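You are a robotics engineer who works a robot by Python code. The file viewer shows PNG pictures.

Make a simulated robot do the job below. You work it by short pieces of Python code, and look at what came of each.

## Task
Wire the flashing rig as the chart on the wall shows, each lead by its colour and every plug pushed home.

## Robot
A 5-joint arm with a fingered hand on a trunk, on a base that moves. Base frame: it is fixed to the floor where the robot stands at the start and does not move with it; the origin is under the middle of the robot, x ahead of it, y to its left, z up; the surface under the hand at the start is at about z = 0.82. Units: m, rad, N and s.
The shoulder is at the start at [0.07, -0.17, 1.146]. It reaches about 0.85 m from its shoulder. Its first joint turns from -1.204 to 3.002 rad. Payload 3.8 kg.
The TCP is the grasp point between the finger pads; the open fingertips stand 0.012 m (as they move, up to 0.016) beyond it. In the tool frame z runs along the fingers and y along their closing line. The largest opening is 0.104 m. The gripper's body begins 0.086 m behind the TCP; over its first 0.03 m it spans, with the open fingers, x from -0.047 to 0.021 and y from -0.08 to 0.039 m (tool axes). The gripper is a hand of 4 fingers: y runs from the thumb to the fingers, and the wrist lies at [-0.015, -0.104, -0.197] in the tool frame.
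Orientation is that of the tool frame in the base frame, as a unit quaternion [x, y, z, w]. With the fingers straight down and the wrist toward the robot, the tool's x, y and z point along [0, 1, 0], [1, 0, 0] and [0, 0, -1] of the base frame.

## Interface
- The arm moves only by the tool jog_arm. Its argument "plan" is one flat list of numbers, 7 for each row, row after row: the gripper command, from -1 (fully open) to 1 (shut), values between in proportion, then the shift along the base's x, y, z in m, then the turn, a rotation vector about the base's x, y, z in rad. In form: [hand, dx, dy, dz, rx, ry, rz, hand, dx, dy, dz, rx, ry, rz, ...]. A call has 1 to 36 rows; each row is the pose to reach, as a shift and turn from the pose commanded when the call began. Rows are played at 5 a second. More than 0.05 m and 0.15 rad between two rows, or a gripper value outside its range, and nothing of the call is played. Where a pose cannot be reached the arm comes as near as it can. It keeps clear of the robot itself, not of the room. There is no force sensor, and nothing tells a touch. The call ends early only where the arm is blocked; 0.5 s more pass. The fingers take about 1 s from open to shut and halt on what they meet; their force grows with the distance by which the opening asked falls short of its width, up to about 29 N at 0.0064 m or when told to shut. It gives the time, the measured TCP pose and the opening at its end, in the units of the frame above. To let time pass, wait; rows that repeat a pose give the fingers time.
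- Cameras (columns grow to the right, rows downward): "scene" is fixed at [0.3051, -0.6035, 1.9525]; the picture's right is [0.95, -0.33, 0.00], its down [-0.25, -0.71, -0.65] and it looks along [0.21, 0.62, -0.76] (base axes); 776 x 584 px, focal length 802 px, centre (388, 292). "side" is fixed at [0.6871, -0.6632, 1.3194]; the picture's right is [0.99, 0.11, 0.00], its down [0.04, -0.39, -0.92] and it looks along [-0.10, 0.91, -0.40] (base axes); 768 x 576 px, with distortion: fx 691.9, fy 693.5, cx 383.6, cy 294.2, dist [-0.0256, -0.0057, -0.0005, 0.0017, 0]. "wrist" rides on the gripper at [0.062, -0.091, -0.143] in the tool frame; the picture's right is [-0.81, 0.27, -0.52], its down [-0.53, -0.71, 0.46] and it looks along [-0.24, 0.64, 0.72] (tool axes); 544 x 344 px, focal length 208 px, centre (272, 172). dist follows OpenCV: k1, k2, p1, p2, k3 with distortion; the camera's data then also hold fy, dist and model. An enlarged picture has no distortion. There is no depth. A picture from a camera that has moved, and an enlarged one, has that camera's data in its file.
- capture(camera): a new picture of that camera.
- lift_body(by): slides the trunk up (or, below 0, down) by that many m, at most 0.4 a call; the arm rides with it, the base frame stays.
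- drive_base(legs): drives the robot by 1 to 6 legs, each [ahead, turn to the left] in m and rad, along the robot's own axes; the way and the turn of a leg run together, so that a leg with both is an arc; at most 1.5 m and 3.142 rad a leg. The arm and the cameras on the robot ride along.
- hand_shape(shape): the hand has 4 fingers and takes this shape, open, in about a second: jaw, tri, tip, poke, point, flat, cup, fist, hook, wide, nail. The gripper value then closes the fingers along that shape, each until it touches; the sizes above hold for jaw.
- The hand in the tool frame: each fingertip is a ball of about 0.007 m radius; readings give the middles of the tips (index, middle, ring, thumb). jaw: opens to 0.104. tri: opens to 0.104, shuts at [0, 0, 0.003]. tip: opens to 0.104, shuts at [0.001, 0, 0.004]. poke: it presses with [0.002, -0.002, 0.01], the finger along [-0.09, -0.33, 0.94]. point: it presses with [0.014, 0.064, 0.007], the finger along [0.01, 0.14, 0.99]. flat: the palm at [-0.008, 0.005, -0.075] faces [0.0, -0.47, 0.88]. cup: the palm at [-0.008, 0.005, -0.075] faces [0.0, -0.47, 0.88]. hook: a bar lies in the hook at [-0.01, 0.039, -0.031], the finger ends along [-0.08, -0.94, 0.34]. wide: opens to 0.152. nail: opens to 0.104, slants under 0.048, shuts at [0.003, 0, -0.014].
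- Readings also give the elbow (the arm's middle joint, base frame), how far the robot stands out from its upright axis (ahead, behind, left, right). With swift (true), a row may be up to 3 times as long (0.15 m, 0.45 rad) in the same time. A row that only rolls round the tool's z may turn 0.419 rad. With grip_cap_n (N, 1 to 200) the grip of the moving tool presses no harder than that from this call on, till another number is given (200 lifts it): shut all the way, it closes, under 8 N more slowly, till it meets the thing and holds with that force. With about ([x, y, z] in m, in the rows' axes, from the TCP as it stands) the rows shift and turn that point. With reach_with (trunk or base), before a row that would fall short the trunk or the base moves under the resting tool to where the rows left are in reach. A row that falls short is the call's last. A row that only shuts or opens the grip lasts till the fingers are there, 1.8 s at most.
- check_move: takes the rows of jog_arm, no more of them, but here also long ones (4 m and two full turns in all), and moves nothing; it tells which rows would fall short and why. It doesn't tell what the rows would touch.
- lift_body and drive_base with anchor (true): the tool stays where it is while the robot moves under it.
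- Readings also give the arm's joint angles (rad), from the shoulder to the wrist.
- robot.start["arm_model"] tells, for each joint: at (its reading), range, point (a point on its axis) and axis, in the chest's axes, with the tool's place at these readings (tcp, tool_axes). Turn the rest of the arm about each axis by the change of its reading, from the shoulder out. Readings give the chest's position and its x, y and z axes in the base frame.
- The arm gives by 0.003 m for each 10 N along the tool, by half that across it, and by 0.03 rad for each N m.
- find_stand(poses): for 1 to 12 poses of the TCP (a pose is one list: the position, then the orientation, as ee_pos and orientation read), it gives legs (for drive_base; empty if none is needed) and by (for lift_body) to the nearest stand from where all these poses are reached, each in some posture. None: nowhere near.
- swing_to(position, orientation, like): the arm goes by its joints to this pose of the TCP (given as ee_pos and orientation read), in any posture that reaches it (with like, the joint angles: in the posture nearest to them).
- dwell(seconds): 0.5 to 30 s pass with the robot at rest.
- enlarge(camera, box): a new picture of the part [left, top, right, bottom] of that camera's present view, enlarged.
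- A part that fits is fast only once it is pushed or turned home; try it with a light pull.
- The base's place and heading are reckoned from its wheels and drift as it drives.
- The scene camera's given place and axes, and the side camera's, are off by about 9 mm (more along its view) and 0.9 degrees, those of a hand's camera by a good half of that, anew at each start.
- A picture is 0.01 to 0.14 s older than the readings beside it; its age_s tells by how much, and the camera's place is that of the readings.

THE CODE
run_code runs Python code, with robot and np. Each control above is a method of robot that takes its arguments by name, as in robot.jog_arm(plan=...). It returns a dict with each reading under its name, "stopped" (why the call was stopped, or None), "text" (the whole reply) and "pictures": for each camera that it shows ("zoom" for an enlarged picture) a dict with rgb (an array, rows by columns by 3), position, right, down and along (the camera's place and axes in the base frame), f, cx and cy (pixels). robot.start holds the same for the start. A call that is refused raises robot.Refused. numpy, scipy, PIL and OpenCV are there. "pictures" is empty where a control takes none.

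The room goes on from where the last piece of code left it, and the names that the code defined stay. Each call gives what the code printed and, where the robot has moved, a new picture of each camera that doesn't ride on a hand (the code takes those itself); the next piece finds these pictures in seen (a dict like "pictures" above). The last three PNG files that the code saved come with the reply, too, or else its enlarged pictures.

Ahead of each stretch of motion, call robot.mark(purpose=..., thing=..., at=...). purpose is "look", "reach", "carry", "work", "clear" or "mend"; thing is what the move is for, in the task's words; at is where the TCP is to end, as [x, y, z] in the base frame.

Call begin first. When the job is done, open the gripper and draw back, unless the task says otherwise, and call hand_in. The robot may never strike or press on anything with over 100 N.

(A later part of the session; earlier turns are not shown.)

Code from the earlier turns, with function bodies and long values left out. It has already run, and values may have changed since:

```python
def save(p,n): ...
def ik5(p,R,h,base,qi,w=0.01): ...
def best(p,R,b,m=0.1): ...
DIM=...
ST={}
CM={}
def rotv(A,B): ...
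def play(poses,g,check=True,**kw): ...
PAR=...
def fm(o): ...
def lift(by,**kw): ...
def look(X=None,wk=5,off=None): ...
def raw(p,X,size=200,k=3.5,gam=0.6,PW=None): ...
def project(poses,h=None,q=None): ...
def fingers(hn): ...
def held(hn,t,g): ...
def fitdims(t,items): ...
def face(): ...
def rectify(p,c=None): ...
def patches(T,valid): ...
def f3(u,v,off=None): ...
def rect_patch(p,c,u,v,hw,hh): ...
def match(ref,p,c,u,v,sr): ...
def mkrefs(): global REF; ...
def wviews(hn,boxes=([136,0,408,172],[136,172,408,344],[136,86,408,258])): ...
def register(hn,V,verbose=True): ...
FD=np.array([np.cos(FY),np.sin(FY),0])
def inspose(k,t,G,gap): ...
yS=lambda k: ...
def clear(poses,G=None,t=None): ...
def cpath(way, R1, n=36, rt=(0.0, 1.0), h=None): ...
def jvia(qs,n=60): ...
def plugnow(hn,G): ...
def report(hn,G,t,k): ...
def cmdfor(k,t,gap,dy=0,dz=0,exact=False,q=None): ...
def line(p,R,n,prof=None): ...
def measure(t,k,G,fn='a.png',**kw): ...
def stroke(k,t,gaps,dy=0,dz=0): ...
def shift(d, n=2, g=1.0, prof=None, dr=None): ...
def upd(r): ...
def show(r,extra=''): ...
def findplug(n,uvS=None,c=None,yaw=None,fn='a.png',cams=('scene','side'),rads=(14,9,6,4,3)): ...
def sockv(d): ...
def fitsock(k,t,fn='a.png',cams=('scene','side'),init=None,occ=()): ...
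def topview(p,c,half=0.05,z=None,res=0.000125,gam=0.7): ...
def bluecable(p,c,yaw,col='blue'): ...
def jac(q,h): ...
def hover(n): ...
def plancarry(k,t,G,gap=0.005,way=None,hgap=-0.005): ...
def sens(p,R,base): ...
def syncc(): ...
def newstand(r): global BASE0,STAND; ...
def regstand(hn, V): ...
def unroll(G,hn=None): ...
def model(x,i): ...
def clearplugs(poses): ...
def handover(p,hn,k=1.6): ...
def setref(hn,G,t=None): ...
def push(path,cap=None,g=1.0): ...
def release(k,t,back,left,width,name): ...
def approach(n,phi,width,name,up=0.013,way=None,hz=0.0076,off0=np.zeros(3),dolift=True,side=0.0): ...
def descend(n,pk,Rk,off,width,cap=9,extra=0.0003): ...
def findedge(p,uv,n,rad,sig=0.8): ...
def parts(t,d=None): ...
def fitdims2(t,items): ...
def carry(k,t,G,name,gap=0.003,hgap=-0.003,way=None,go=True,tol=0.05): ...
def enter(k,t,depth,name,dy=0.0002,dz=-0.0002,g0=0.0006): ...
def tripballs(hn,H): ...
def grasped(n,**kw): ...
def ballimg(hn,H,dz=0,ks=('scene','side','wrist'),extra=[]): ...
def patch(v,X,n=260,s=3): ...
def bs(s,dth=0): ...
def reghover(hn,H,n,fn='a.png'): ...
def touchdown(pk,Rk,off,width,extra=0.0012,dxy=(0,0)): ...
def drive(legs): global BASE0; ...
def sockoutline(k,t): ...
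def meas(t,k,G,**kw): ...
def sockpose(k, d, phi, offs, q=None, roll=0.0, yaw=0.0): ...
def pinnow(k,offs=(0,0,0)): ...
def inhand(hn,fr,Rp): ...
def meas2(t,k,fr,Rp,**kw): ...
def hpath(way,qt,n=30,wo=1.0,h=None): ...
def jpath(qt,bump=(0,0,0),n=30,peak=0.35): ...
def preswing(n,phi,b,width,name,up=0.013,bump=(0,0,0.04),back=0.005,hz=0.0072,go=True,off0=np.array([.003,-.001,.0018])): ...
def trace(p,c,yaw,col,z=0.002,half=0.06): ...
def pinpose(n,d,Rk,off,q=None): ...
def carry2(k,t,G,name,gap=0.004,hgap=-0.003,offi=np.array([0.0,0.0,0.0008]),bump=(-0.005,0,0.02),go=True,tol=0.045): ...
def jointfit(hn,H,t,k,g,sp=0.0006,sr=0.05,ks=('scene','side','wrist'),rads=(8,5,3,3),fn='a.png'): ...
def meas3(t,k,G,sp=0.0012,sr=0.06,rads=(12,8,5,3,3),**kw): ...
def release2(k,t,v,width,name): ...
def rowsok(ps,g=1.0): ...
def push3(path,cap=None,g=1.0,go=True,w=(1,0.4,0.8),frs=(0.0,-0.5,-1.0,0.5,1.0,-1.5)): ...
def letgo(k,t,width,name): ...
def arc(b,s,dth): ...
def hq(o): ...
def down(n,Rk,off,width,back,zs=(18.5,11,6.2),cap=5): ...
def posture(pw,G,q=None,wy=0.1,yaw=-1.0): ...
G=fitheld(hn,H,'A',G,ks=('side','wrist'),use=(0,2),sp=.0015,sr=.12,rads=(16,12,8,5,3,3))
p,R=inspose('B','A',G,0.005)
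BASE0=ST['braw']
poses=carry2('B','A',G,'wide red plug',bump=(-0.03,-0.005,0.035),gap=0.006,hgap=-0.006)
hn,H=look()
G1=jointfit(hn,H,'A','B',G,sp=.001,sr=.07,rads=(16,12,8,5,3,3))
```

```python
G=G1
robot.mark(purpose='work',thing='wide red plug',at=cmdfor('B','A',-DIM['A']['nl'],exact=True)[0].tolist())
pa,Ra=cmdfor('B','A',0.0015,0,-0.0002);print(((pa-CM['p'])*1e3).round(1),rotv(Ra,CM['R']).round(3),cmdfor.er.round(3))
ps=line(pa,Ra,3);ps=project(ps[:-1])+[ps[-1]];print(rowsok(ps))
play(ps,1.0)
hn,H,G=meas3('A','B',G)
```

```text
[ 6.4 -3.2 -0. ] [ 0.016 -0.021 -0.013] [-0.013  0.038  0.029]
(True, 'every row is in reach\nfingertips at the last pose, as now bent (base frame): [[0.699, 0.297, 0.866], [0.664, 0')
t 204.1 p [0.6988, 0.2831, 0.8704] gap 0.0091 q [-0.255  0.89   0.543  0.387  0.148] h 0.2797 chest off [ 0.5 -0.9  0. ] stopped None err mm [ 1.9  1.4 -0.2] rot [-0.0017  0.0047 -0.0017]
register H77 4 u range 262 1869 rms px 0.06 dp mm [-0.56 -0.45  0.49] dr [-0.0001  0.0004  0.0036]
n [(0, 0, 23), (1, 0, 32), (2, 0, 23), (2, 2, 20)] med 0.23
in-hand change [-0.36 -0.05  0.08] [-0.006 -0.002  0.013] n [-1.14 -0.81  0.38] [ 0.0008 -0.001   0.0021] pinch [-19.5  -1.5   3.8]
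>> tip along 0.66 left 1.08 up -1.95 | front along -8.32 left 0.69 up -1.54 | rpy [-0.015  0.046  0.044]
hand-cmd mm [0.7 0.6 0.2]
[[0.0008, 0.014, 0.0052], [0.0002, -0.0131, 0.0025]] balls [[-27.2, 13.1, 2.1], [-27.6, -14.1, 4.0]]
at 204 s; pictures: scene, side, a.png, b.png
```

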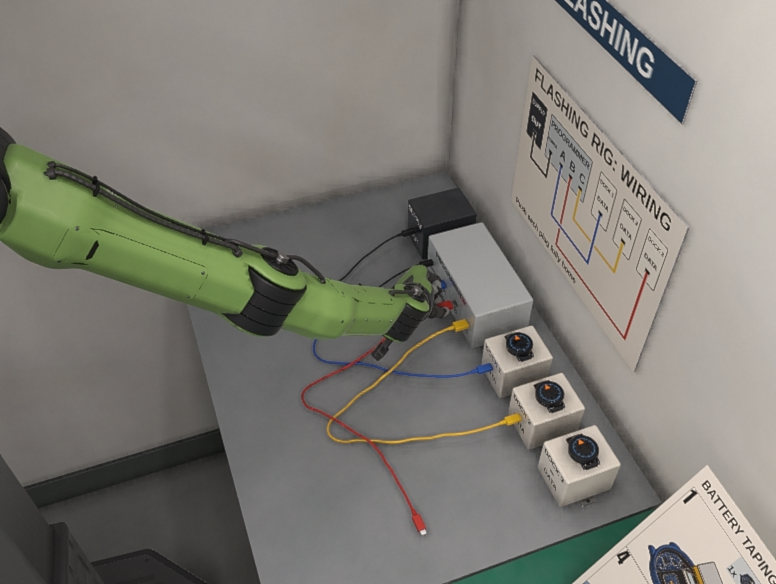

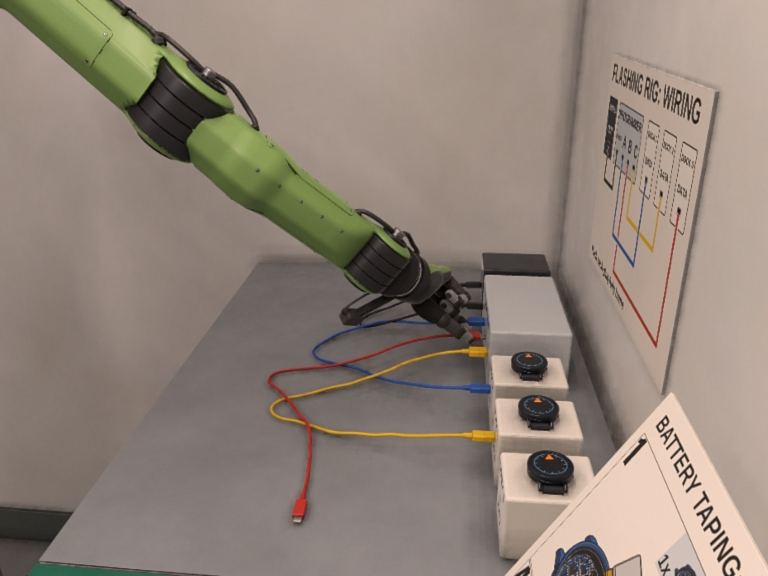

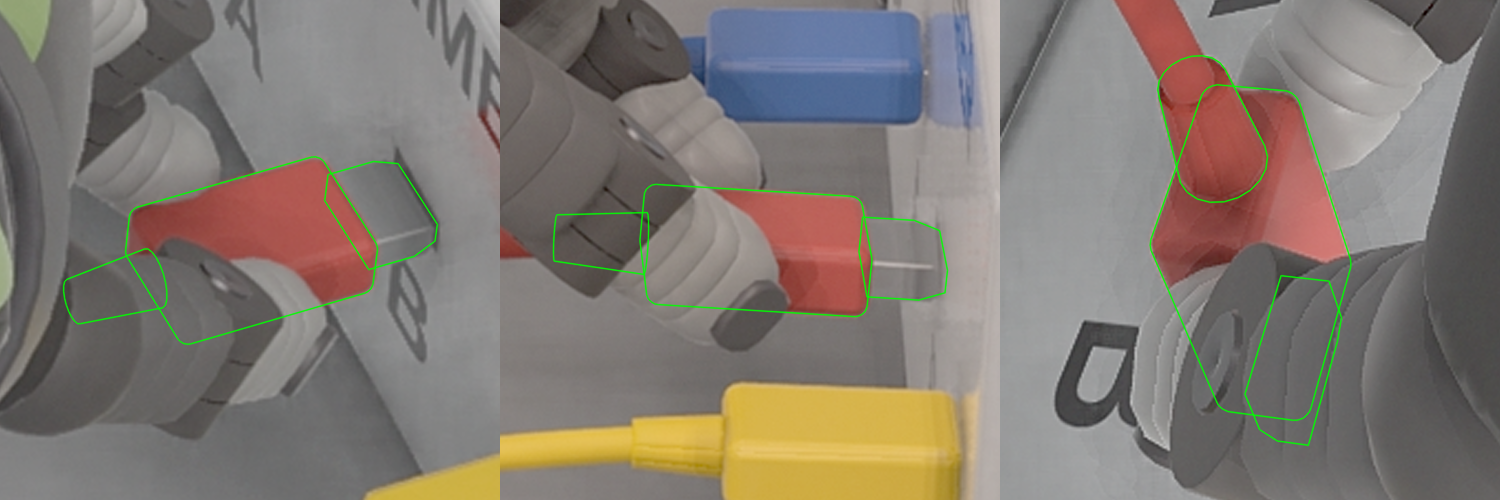

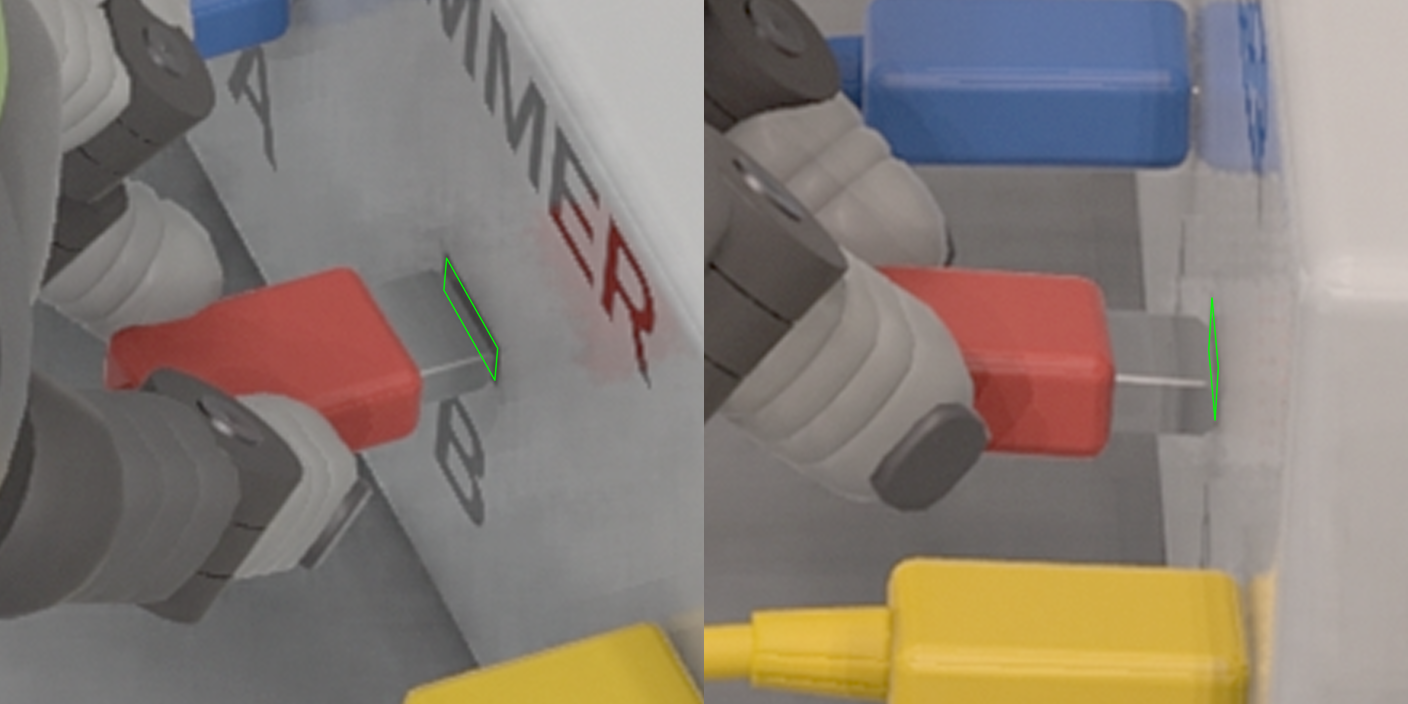

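```python
pa,Ra=cmdfor('B','A',0.0008,0,-0.0001);print(((pa-CM['p'])*1e3).round(1),rotv(Ra,CM['R']).round(3),cmdfor.er.round(3))
ps=[(pa,Ra)];print(rowsok(ps))
play(ps,1.0)
hn,H,G=meas3('A','B',G)
```

```text
[-1.2 -0.9  2.5] [-0.012  0.02  -0.004] [-0.03   0.065  0.04 ]
(True, 'every row is in reach\nfingertips at the last pose, as now bent (base frame): [[0.698, 0.296, 0.869], [0.664, 0')
t 204.7 p [0.6947, 0.2821, 0.8731] gap 0.0091 q [-0.298  0.906  0.604  0.349  0.187] h 0.2797 chest off [ 0.5 -1.3  0. ] stopped None err mm [-1.   1.4  0. ] rot [-0.0015  0.001   0.0023]
register H78 5 u range 262 1869 rms px 0.05 dp mm [ 0.25 -0.69  0.43] dr [-0.0001 -0.      0.001 ]
n [(0, 0, 24), (1, 0, 33), (2, 0, 22), (2, 2, 19)] med 0.23
in-hand change [ 0.14 -0.01 -0.04] [ 0.001  0.006 -0.007] n [ 0.23 -0.86  0.25] [ 0.0007 -0.0026  0.0017] pinch [-19.7  -1.5   3.9]
>> tip along -2.11 left -0.10 up -0.07 | front along -11.09 left -0.43 up 0.54 | rpy [-0.025  0.067  0.036]
hand-cmd mm [-0.8  0.5  0.3]
[[0.0008, 0.014, 0.0052], [0.0002, -0.0131, 0.0025]] balls [[-30.0, 12.1, 4.5], [-30.4, -15.0, 6.7]]
at 205 s; pictures: scene, side, a.png, b.png
```

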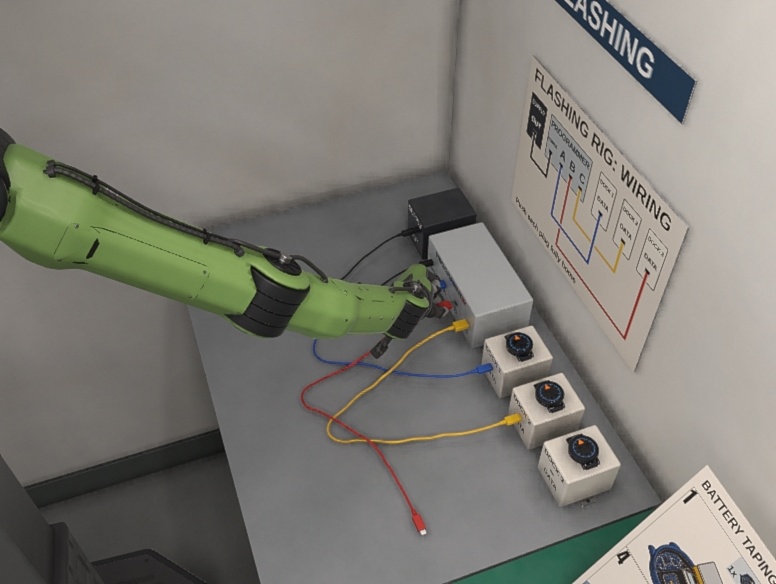

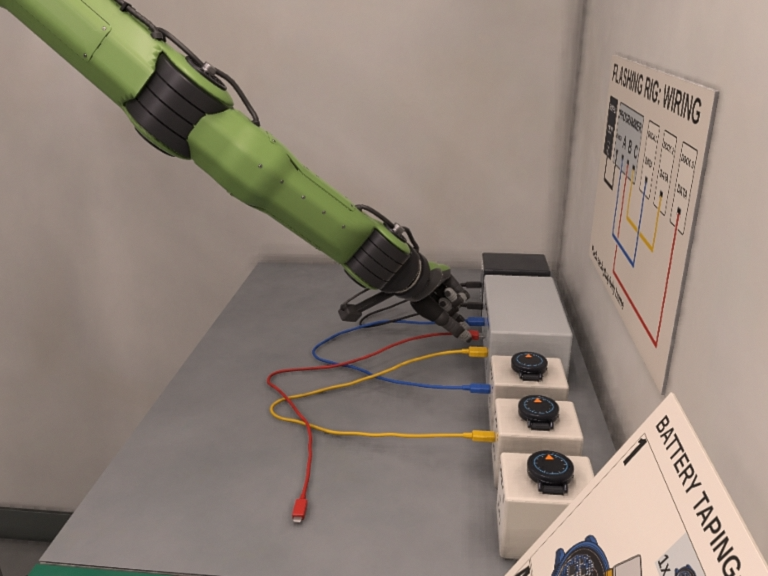

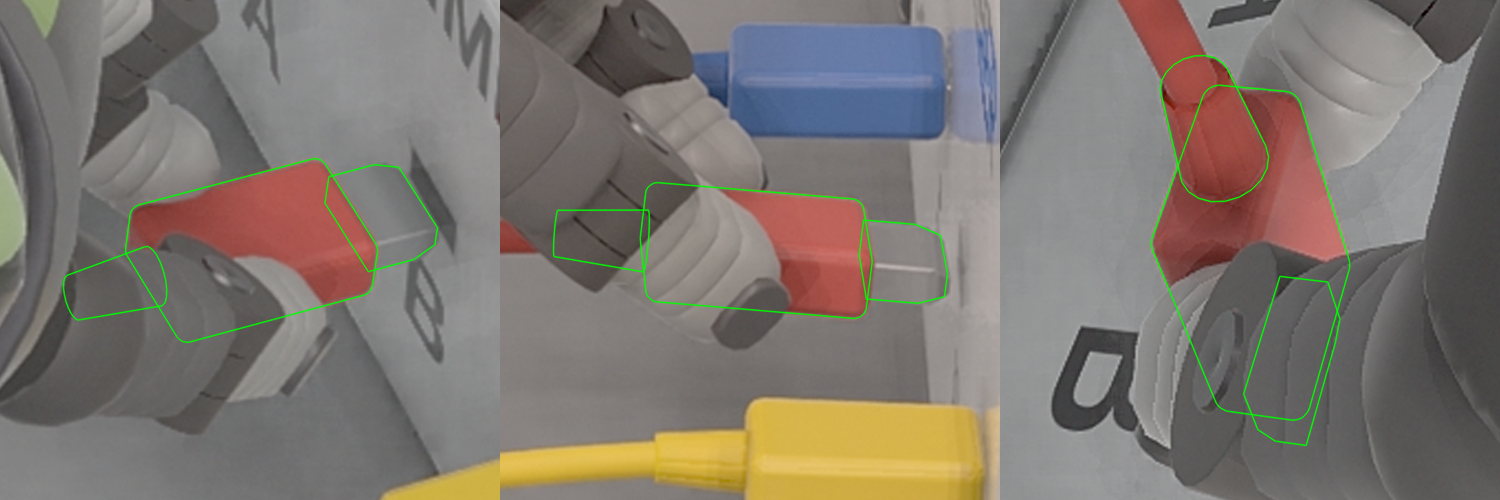

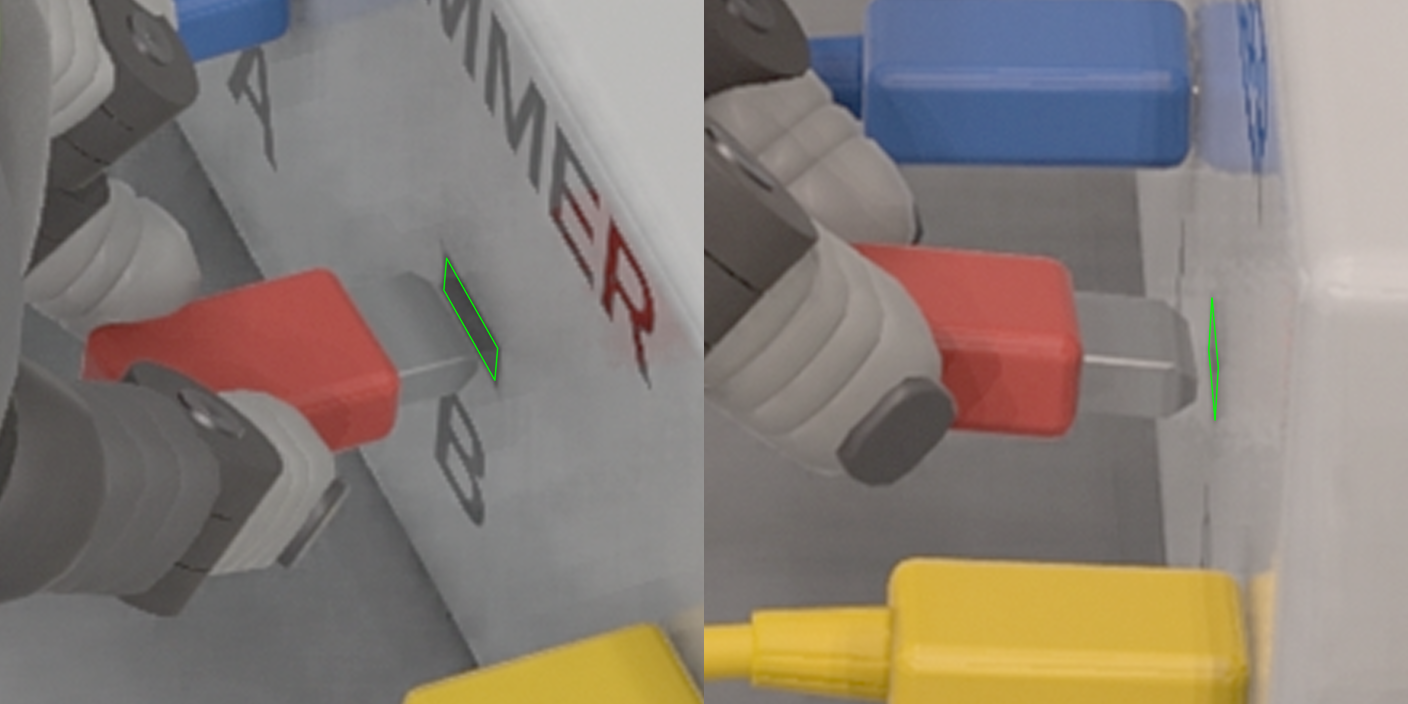

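```python
ps=stroke('B','A',[0.0005,-0.0015,-0.0035],0,0.0001);print(rowsok(ps),[((p-CM['p'])*1e3).round(1) for p,R in ps])
play(ps,1.0)
hn,H,G=meas3('A','B',G)
```

```text
orientation residual at end [-0.014  0.044  0.034]
(True, 'every row is in reach\nfingertips at the last pose, as now bent (base frame): [[0.703, 0.296, 0.868], [0.669, 0') [array([ 1.6,  0.1, -0.1]), array([ 3.5,  0.3, -0.4]), array([ 5.4,  0.5, -0.7])]
t 205.8 p [0.6991, 0.2831, 0.8719] gap 0.009 q [-0.246  0.888  0.532  0.387  0.147] h 0.2796 chest off [-0.8  0.5  0.1] stopped None err mm [-2.   1.9 -0.5] rot [-0.0023  0.0009 -0.0017]
register H79 6 u range 175 1869 rms px 0.04 dp mm [-0.1  -0.83 -0.02] dr [-0.0018  0.0003  0.0021]
n [(0, 0, 24), (1, 0, 31), (2, 0, 23), (2, 2, 23)] med 0.24
in-hand change [-0.88  0.18 -0.19] [ 0.015 -0.041 -0.022] n [ 0.05 -0.91 -0.15] [-0.0012 -0.0007  0.0032] pinch [-18.6  -1.7   4.2]
>> tip along 1.49 left 0.12 up -0.13 | front along -7.51 left 0.05 up -0.07 | rpy [0.001 0.006 0.008]
hand-cmd mm [-2.   1.  -0.6]
[[0.0008, 0.014, 0.0052], [0.0006, -0.0137, 0.0032]] balls [[-25.6, 12.9, 3.1], [-26.0, -14.9, 4.2]]
at 206 s; pictures: scene, side, a.png, b.png
```

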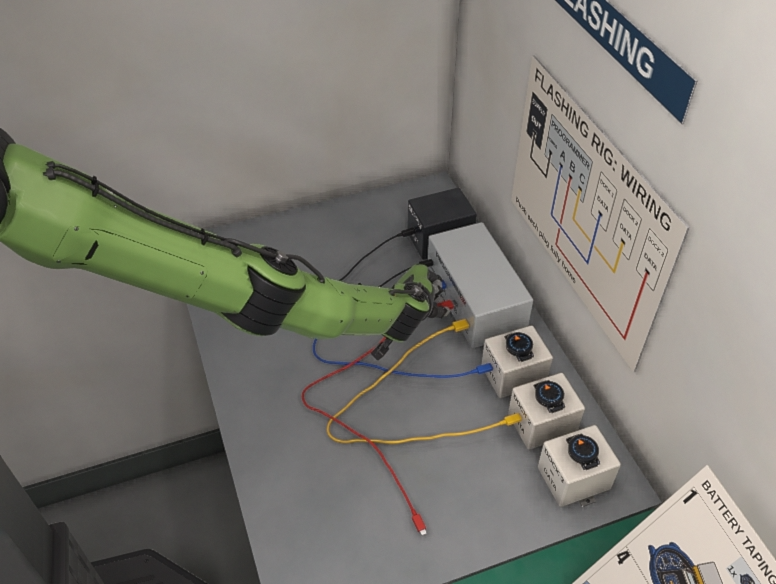

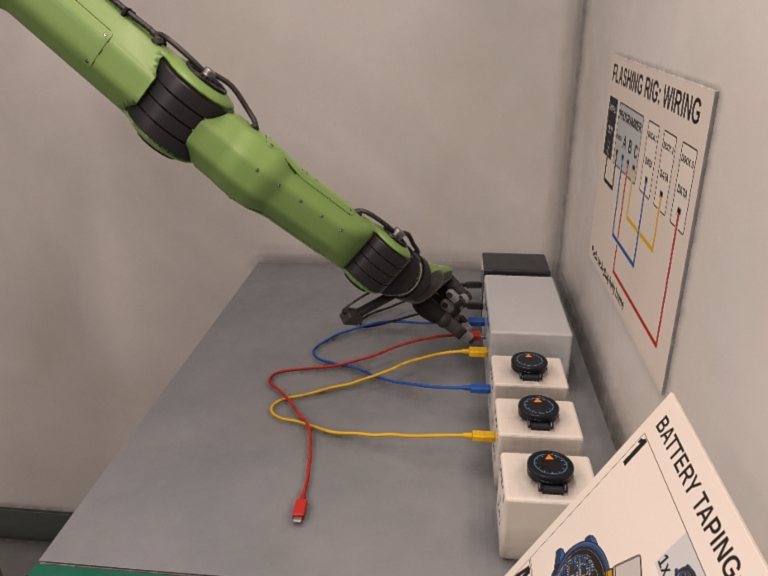

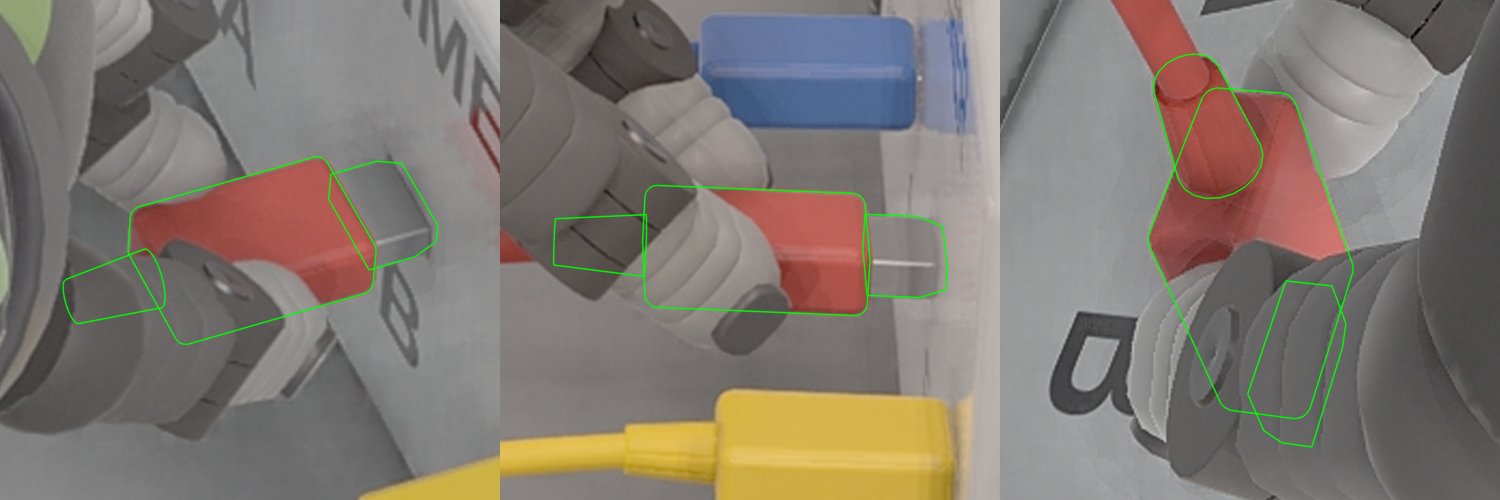

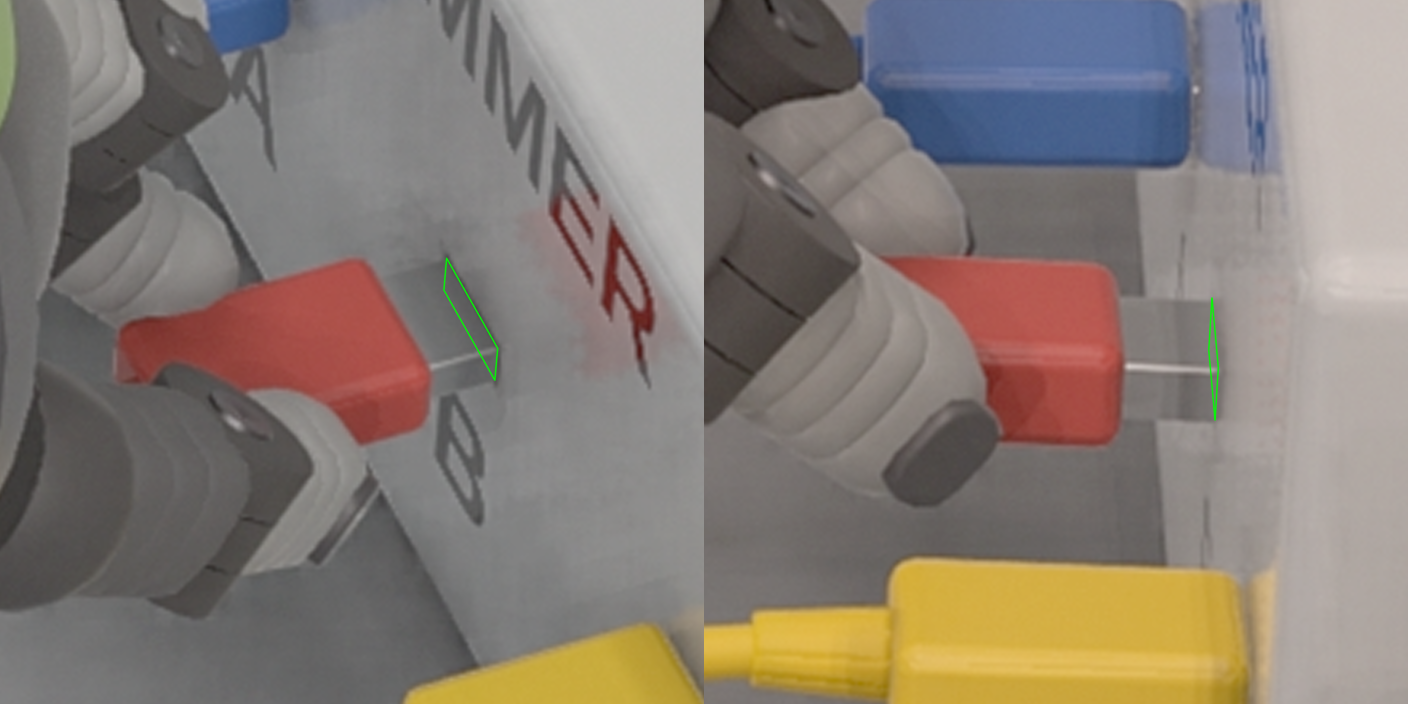

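```python
push3([(1.5,-1.0,0.4),(4.2,-1.9,0.7),(7,-2.7,0.7)],cap=17)
hn,H,G=meas3('A','B',G)
```

```text
0.0 True turn [ 0.    -0.029 -0.006] [-0.19  0.87  0.43  0.44  0.09] 
t 206.7 p [0.7053, 0.2823, 0.8736] gap 0.0085 q [-0.19   0.876  0.449  0.436  0.101] h 0.279 chest off [-3.2  0.3  0.5] stopped None err mm [-2.9  3.4  0.6] rot [0.0032 0.002  0.0046]
register H80 6 u range 175 1869 rms px 0.06 dp mm [-0.82  0.06  0.2 ] dr [0.0009 0.0006 0.0011]
n [(0, 0, 21), (1, 0, 27), (2, 0, 21), (2, 2, 22)] med 0.21
in-hand change [-2.47  0.61 -0.07] [-0.007  0.113 -0.018] n [-1.02 -0.08  0.21] [0.001  0.0001 0.0005] pinch [-16.7  -2.3   4.3]
>> tip along 4.33 left 0.01 up -0.31 | front along -4.63 left 0.12 up 0.52 | rpy [ 0.002  0.092 -0.012]
hand-cmd mm [-3.9  3.3  0.8]
[[0.0008, 0.014, 0.0052], [0.0012, -0.0107, 0.0019]] balls [[-20.3, 12.7, 5.3], [-22.3, -12.2, 6.8]]
at 207 s; pictures: scene, side, a.png, b.png
```

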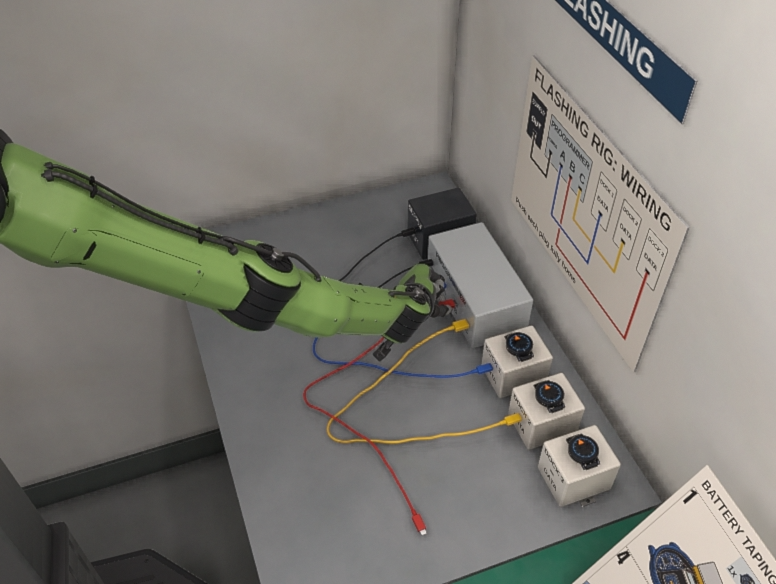

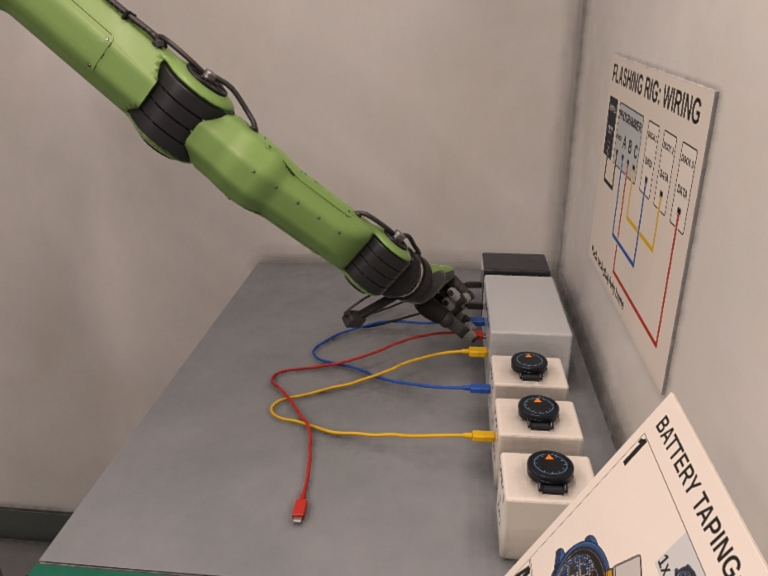

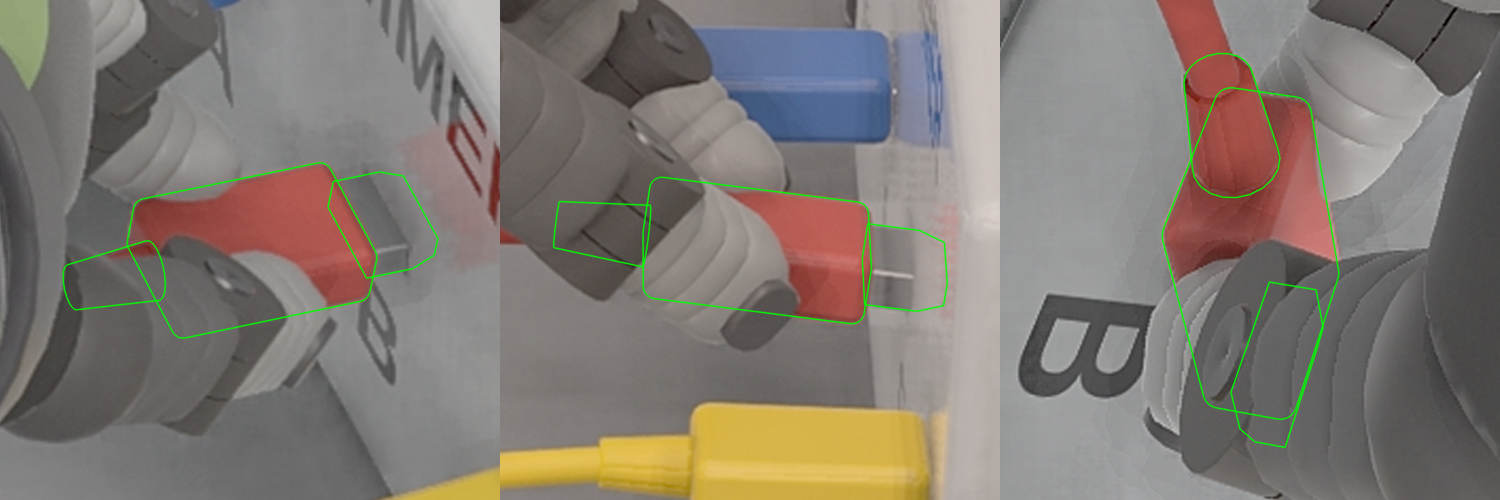

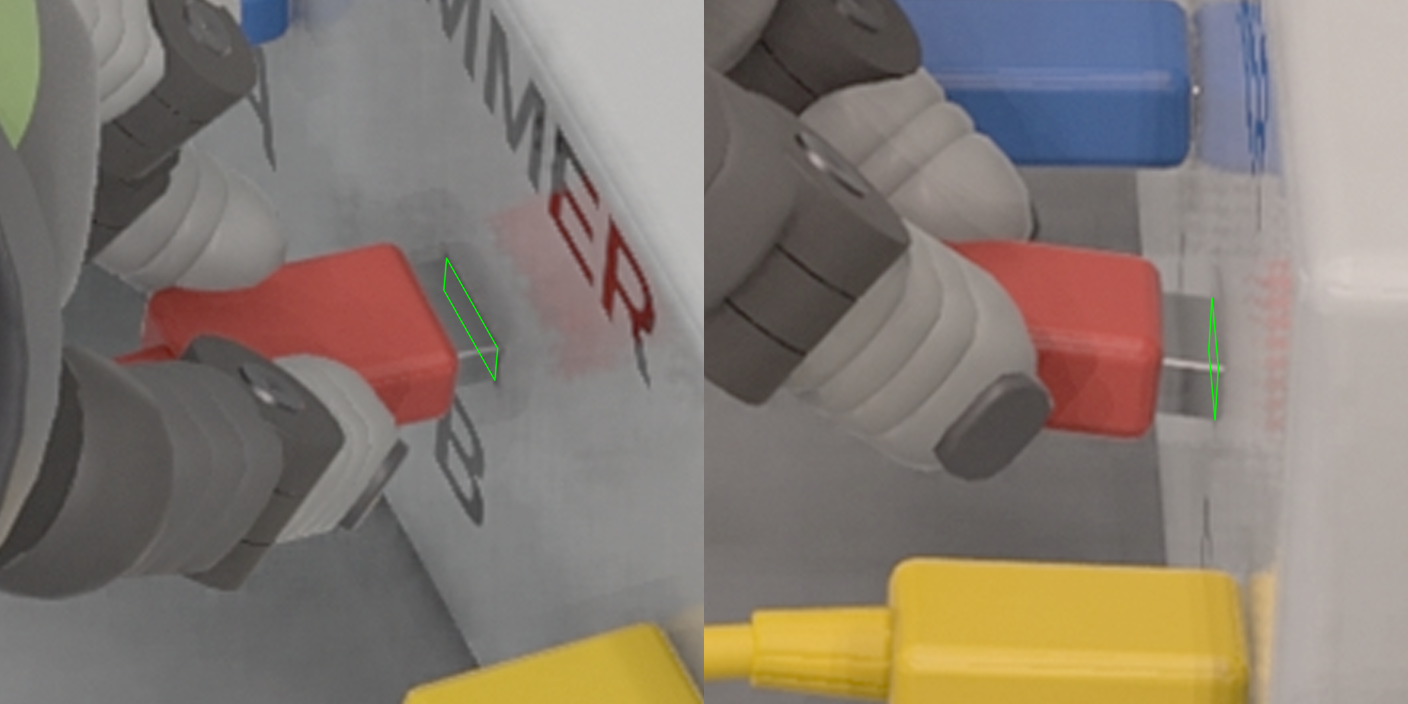

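```python
push3([(1.6,-0.6,-1.2),(4.2,-1.3,-1.7),(6.8,-1.8,-1.7)],cap=19)
hn,H,G=meas3('A','B',G)
```

```text
0.0 True turn [-0.003 -0.043 -0.015] [-0.09  0.85  0.3   0.5   0.01] 
t 207.6 p [0.708, 0.2821, 0.8718] gap 0.0084 q [-0.093  0.848  0.312  0.494  0.007] h 0.2798 chest off [-5.3  1.   0.4] stopped None err mm [-6.9  4.6  0.6] rot [0.0031 0.0011 0.0049]
register H81 6 u range 175 1869 rms px 0.08 dp mm [ 0.32 -0.64  0.19] dr [ 0.0005 -0.0002  0.0008]
n [(0, 0, 25), (1, 0, 27), (2, 0, 19), (2, 2, 20)] med 0.23
in-hand change [-0.02  0.53  0.17] [ 0.017 -0.014  0.029] n [ 0.53 -0.55  0.15] [ 0.0007 -0.0002  0.0016] pinch [-16.7  -2.8   4.2]
>> tip along 8.99 left -0.02 up -0.43 | front along -0.01 left -0.04 up -0.12 | rpy [0.017 0.034 0.003]
hand-cmd mm [-6.4  4.   0.7]
[[0.0005, 0.0142, 0.0048], [0.0012, -0.0107, 0.0019]] balls [[-15.9, 11.9, 4.0], [-18.1, -13.1, 5.0]]
at 208 s; pictures: scene, side, a.png, b.png
```

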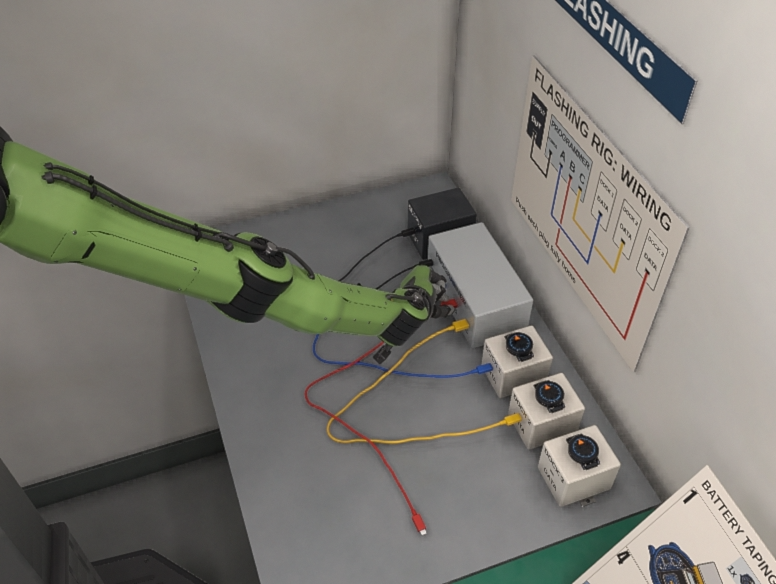

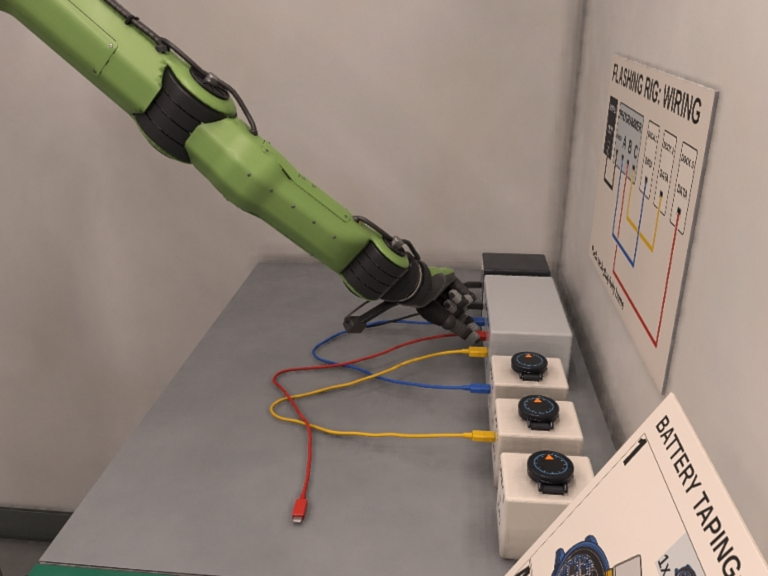

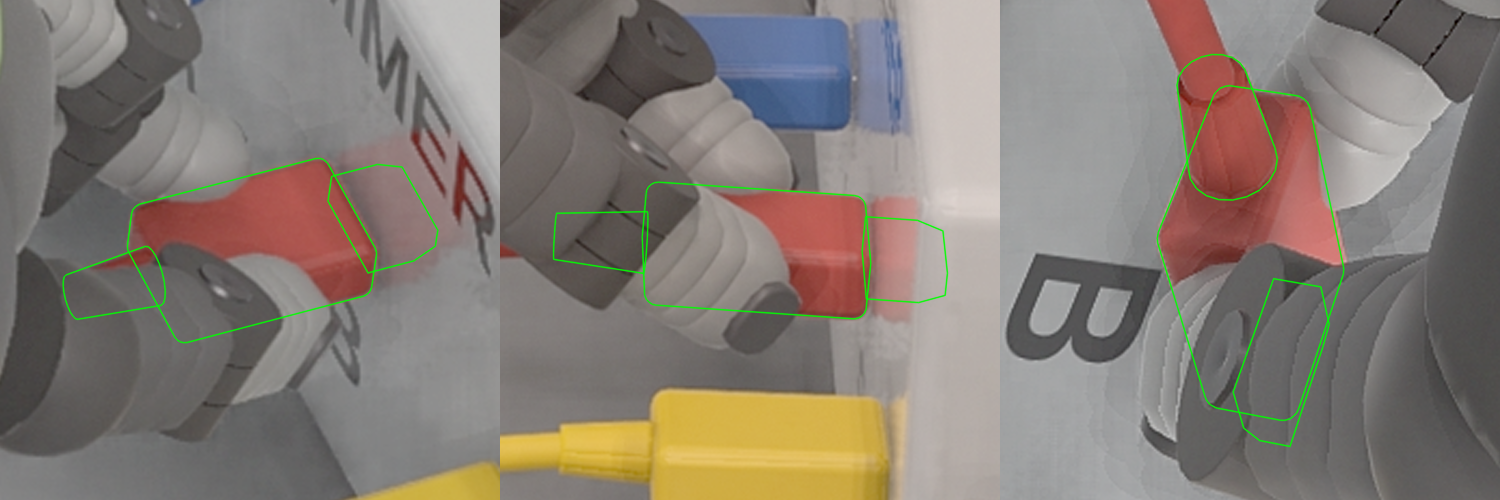

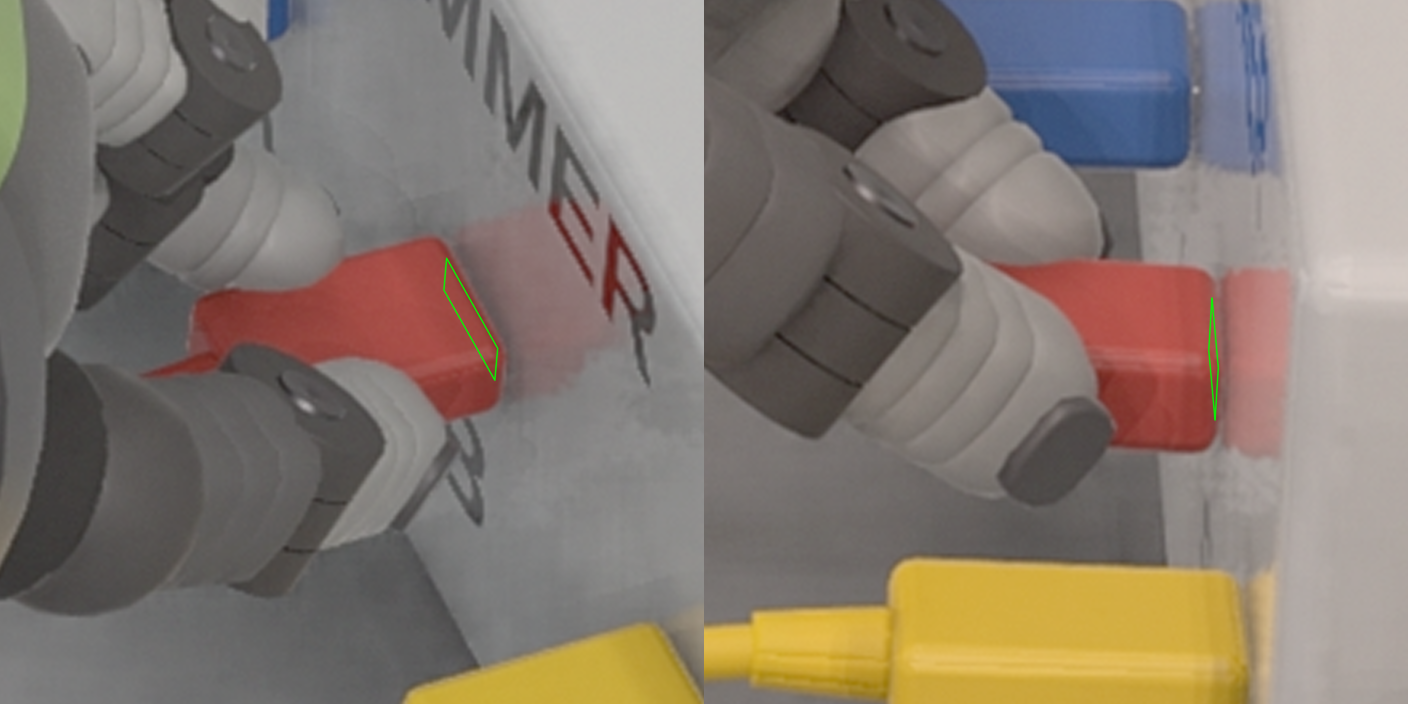

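```python
robot.mark(purpose='work',thing='wide red plug',at=(CM['p']+sockv([-0.0078,0.0037,0])).tolist())
v=np.array((-7.8,3.7,-0.2))
push3([v*.35,v*.75,v],go=False)
```

```text
0.0 True turn [-0.001  0.043  0.009] [-0.18  0.87  0.44  0.43  0.09]
at 208 s; pictures: scene, side
```

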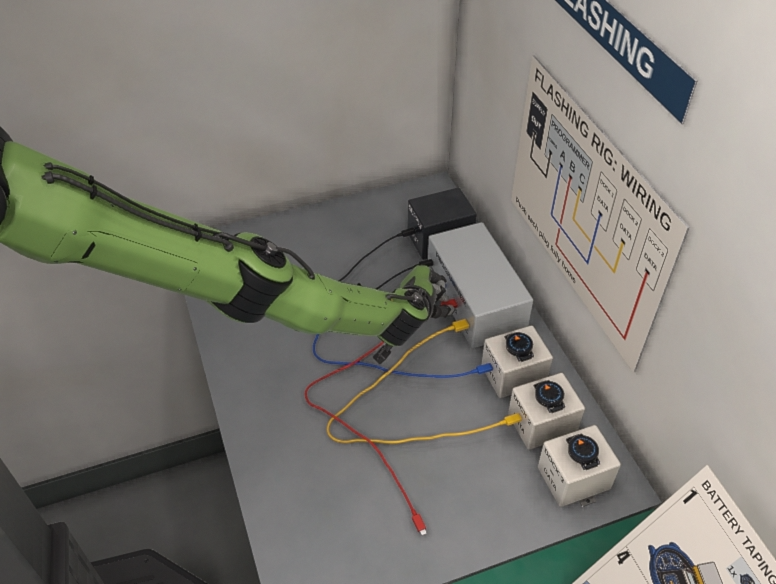

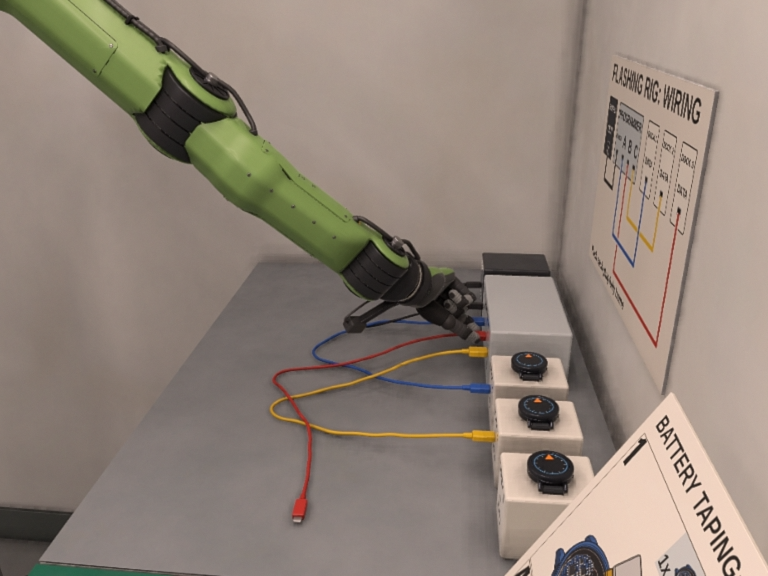

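```python
push3([v*.35,v*.75,v])
hn,H,G=meas3('A','B',G)
```

```text
0.0 True turn [-0.001  0.043  0.009] [-0.18  0.87  0.44  0.43  0.09] 
t 208.5 p [0.7067, 0.2822, 0.8712] gap 0.008 q [-0.161  0.866  0.414  0.443  0.075] h 0.2799 chest off [-0.6 -0.3 -0.5] stopped None err mm [-0.4  1.4  0.1] rot [ 0.006  -0.0037 -0.001 ]
register H82 6 u range 175 1869 rms px 0.06 dp mm [ 0.47 -0.56  0.41] dr [ 0.0005 -0.0008  0.0011]
n [(0, 0, 23), (1, 0, 30), (2, 0, 19), (2, 2, 22)] med 0.23
in-hand change [ 1.39 -0.36  0.3 ] [-0.012 -0.049  0.005] n [ 0.58 -0.57  0.34] [ 0.0007 -0.0015  0.0016] pinch [-17.9  -2.4   3.9]
>> tip along 8.93 left -0.01 up -0.37 | front along -0.07 left -0.10 up -0.18 | rpy [0.008 0.021 0.01 ]
hand-cmd mm [0.2 0.9 0.4]
[[0.0005, 0.0142, 0.0048], [0.0008, -0.0105, 0.003]] balls [[-17.3, 12.1, 3.5], [-18.3, -12.7, 4.0]]
at 209 s; pictures: scene, side, a.png, b.png
```

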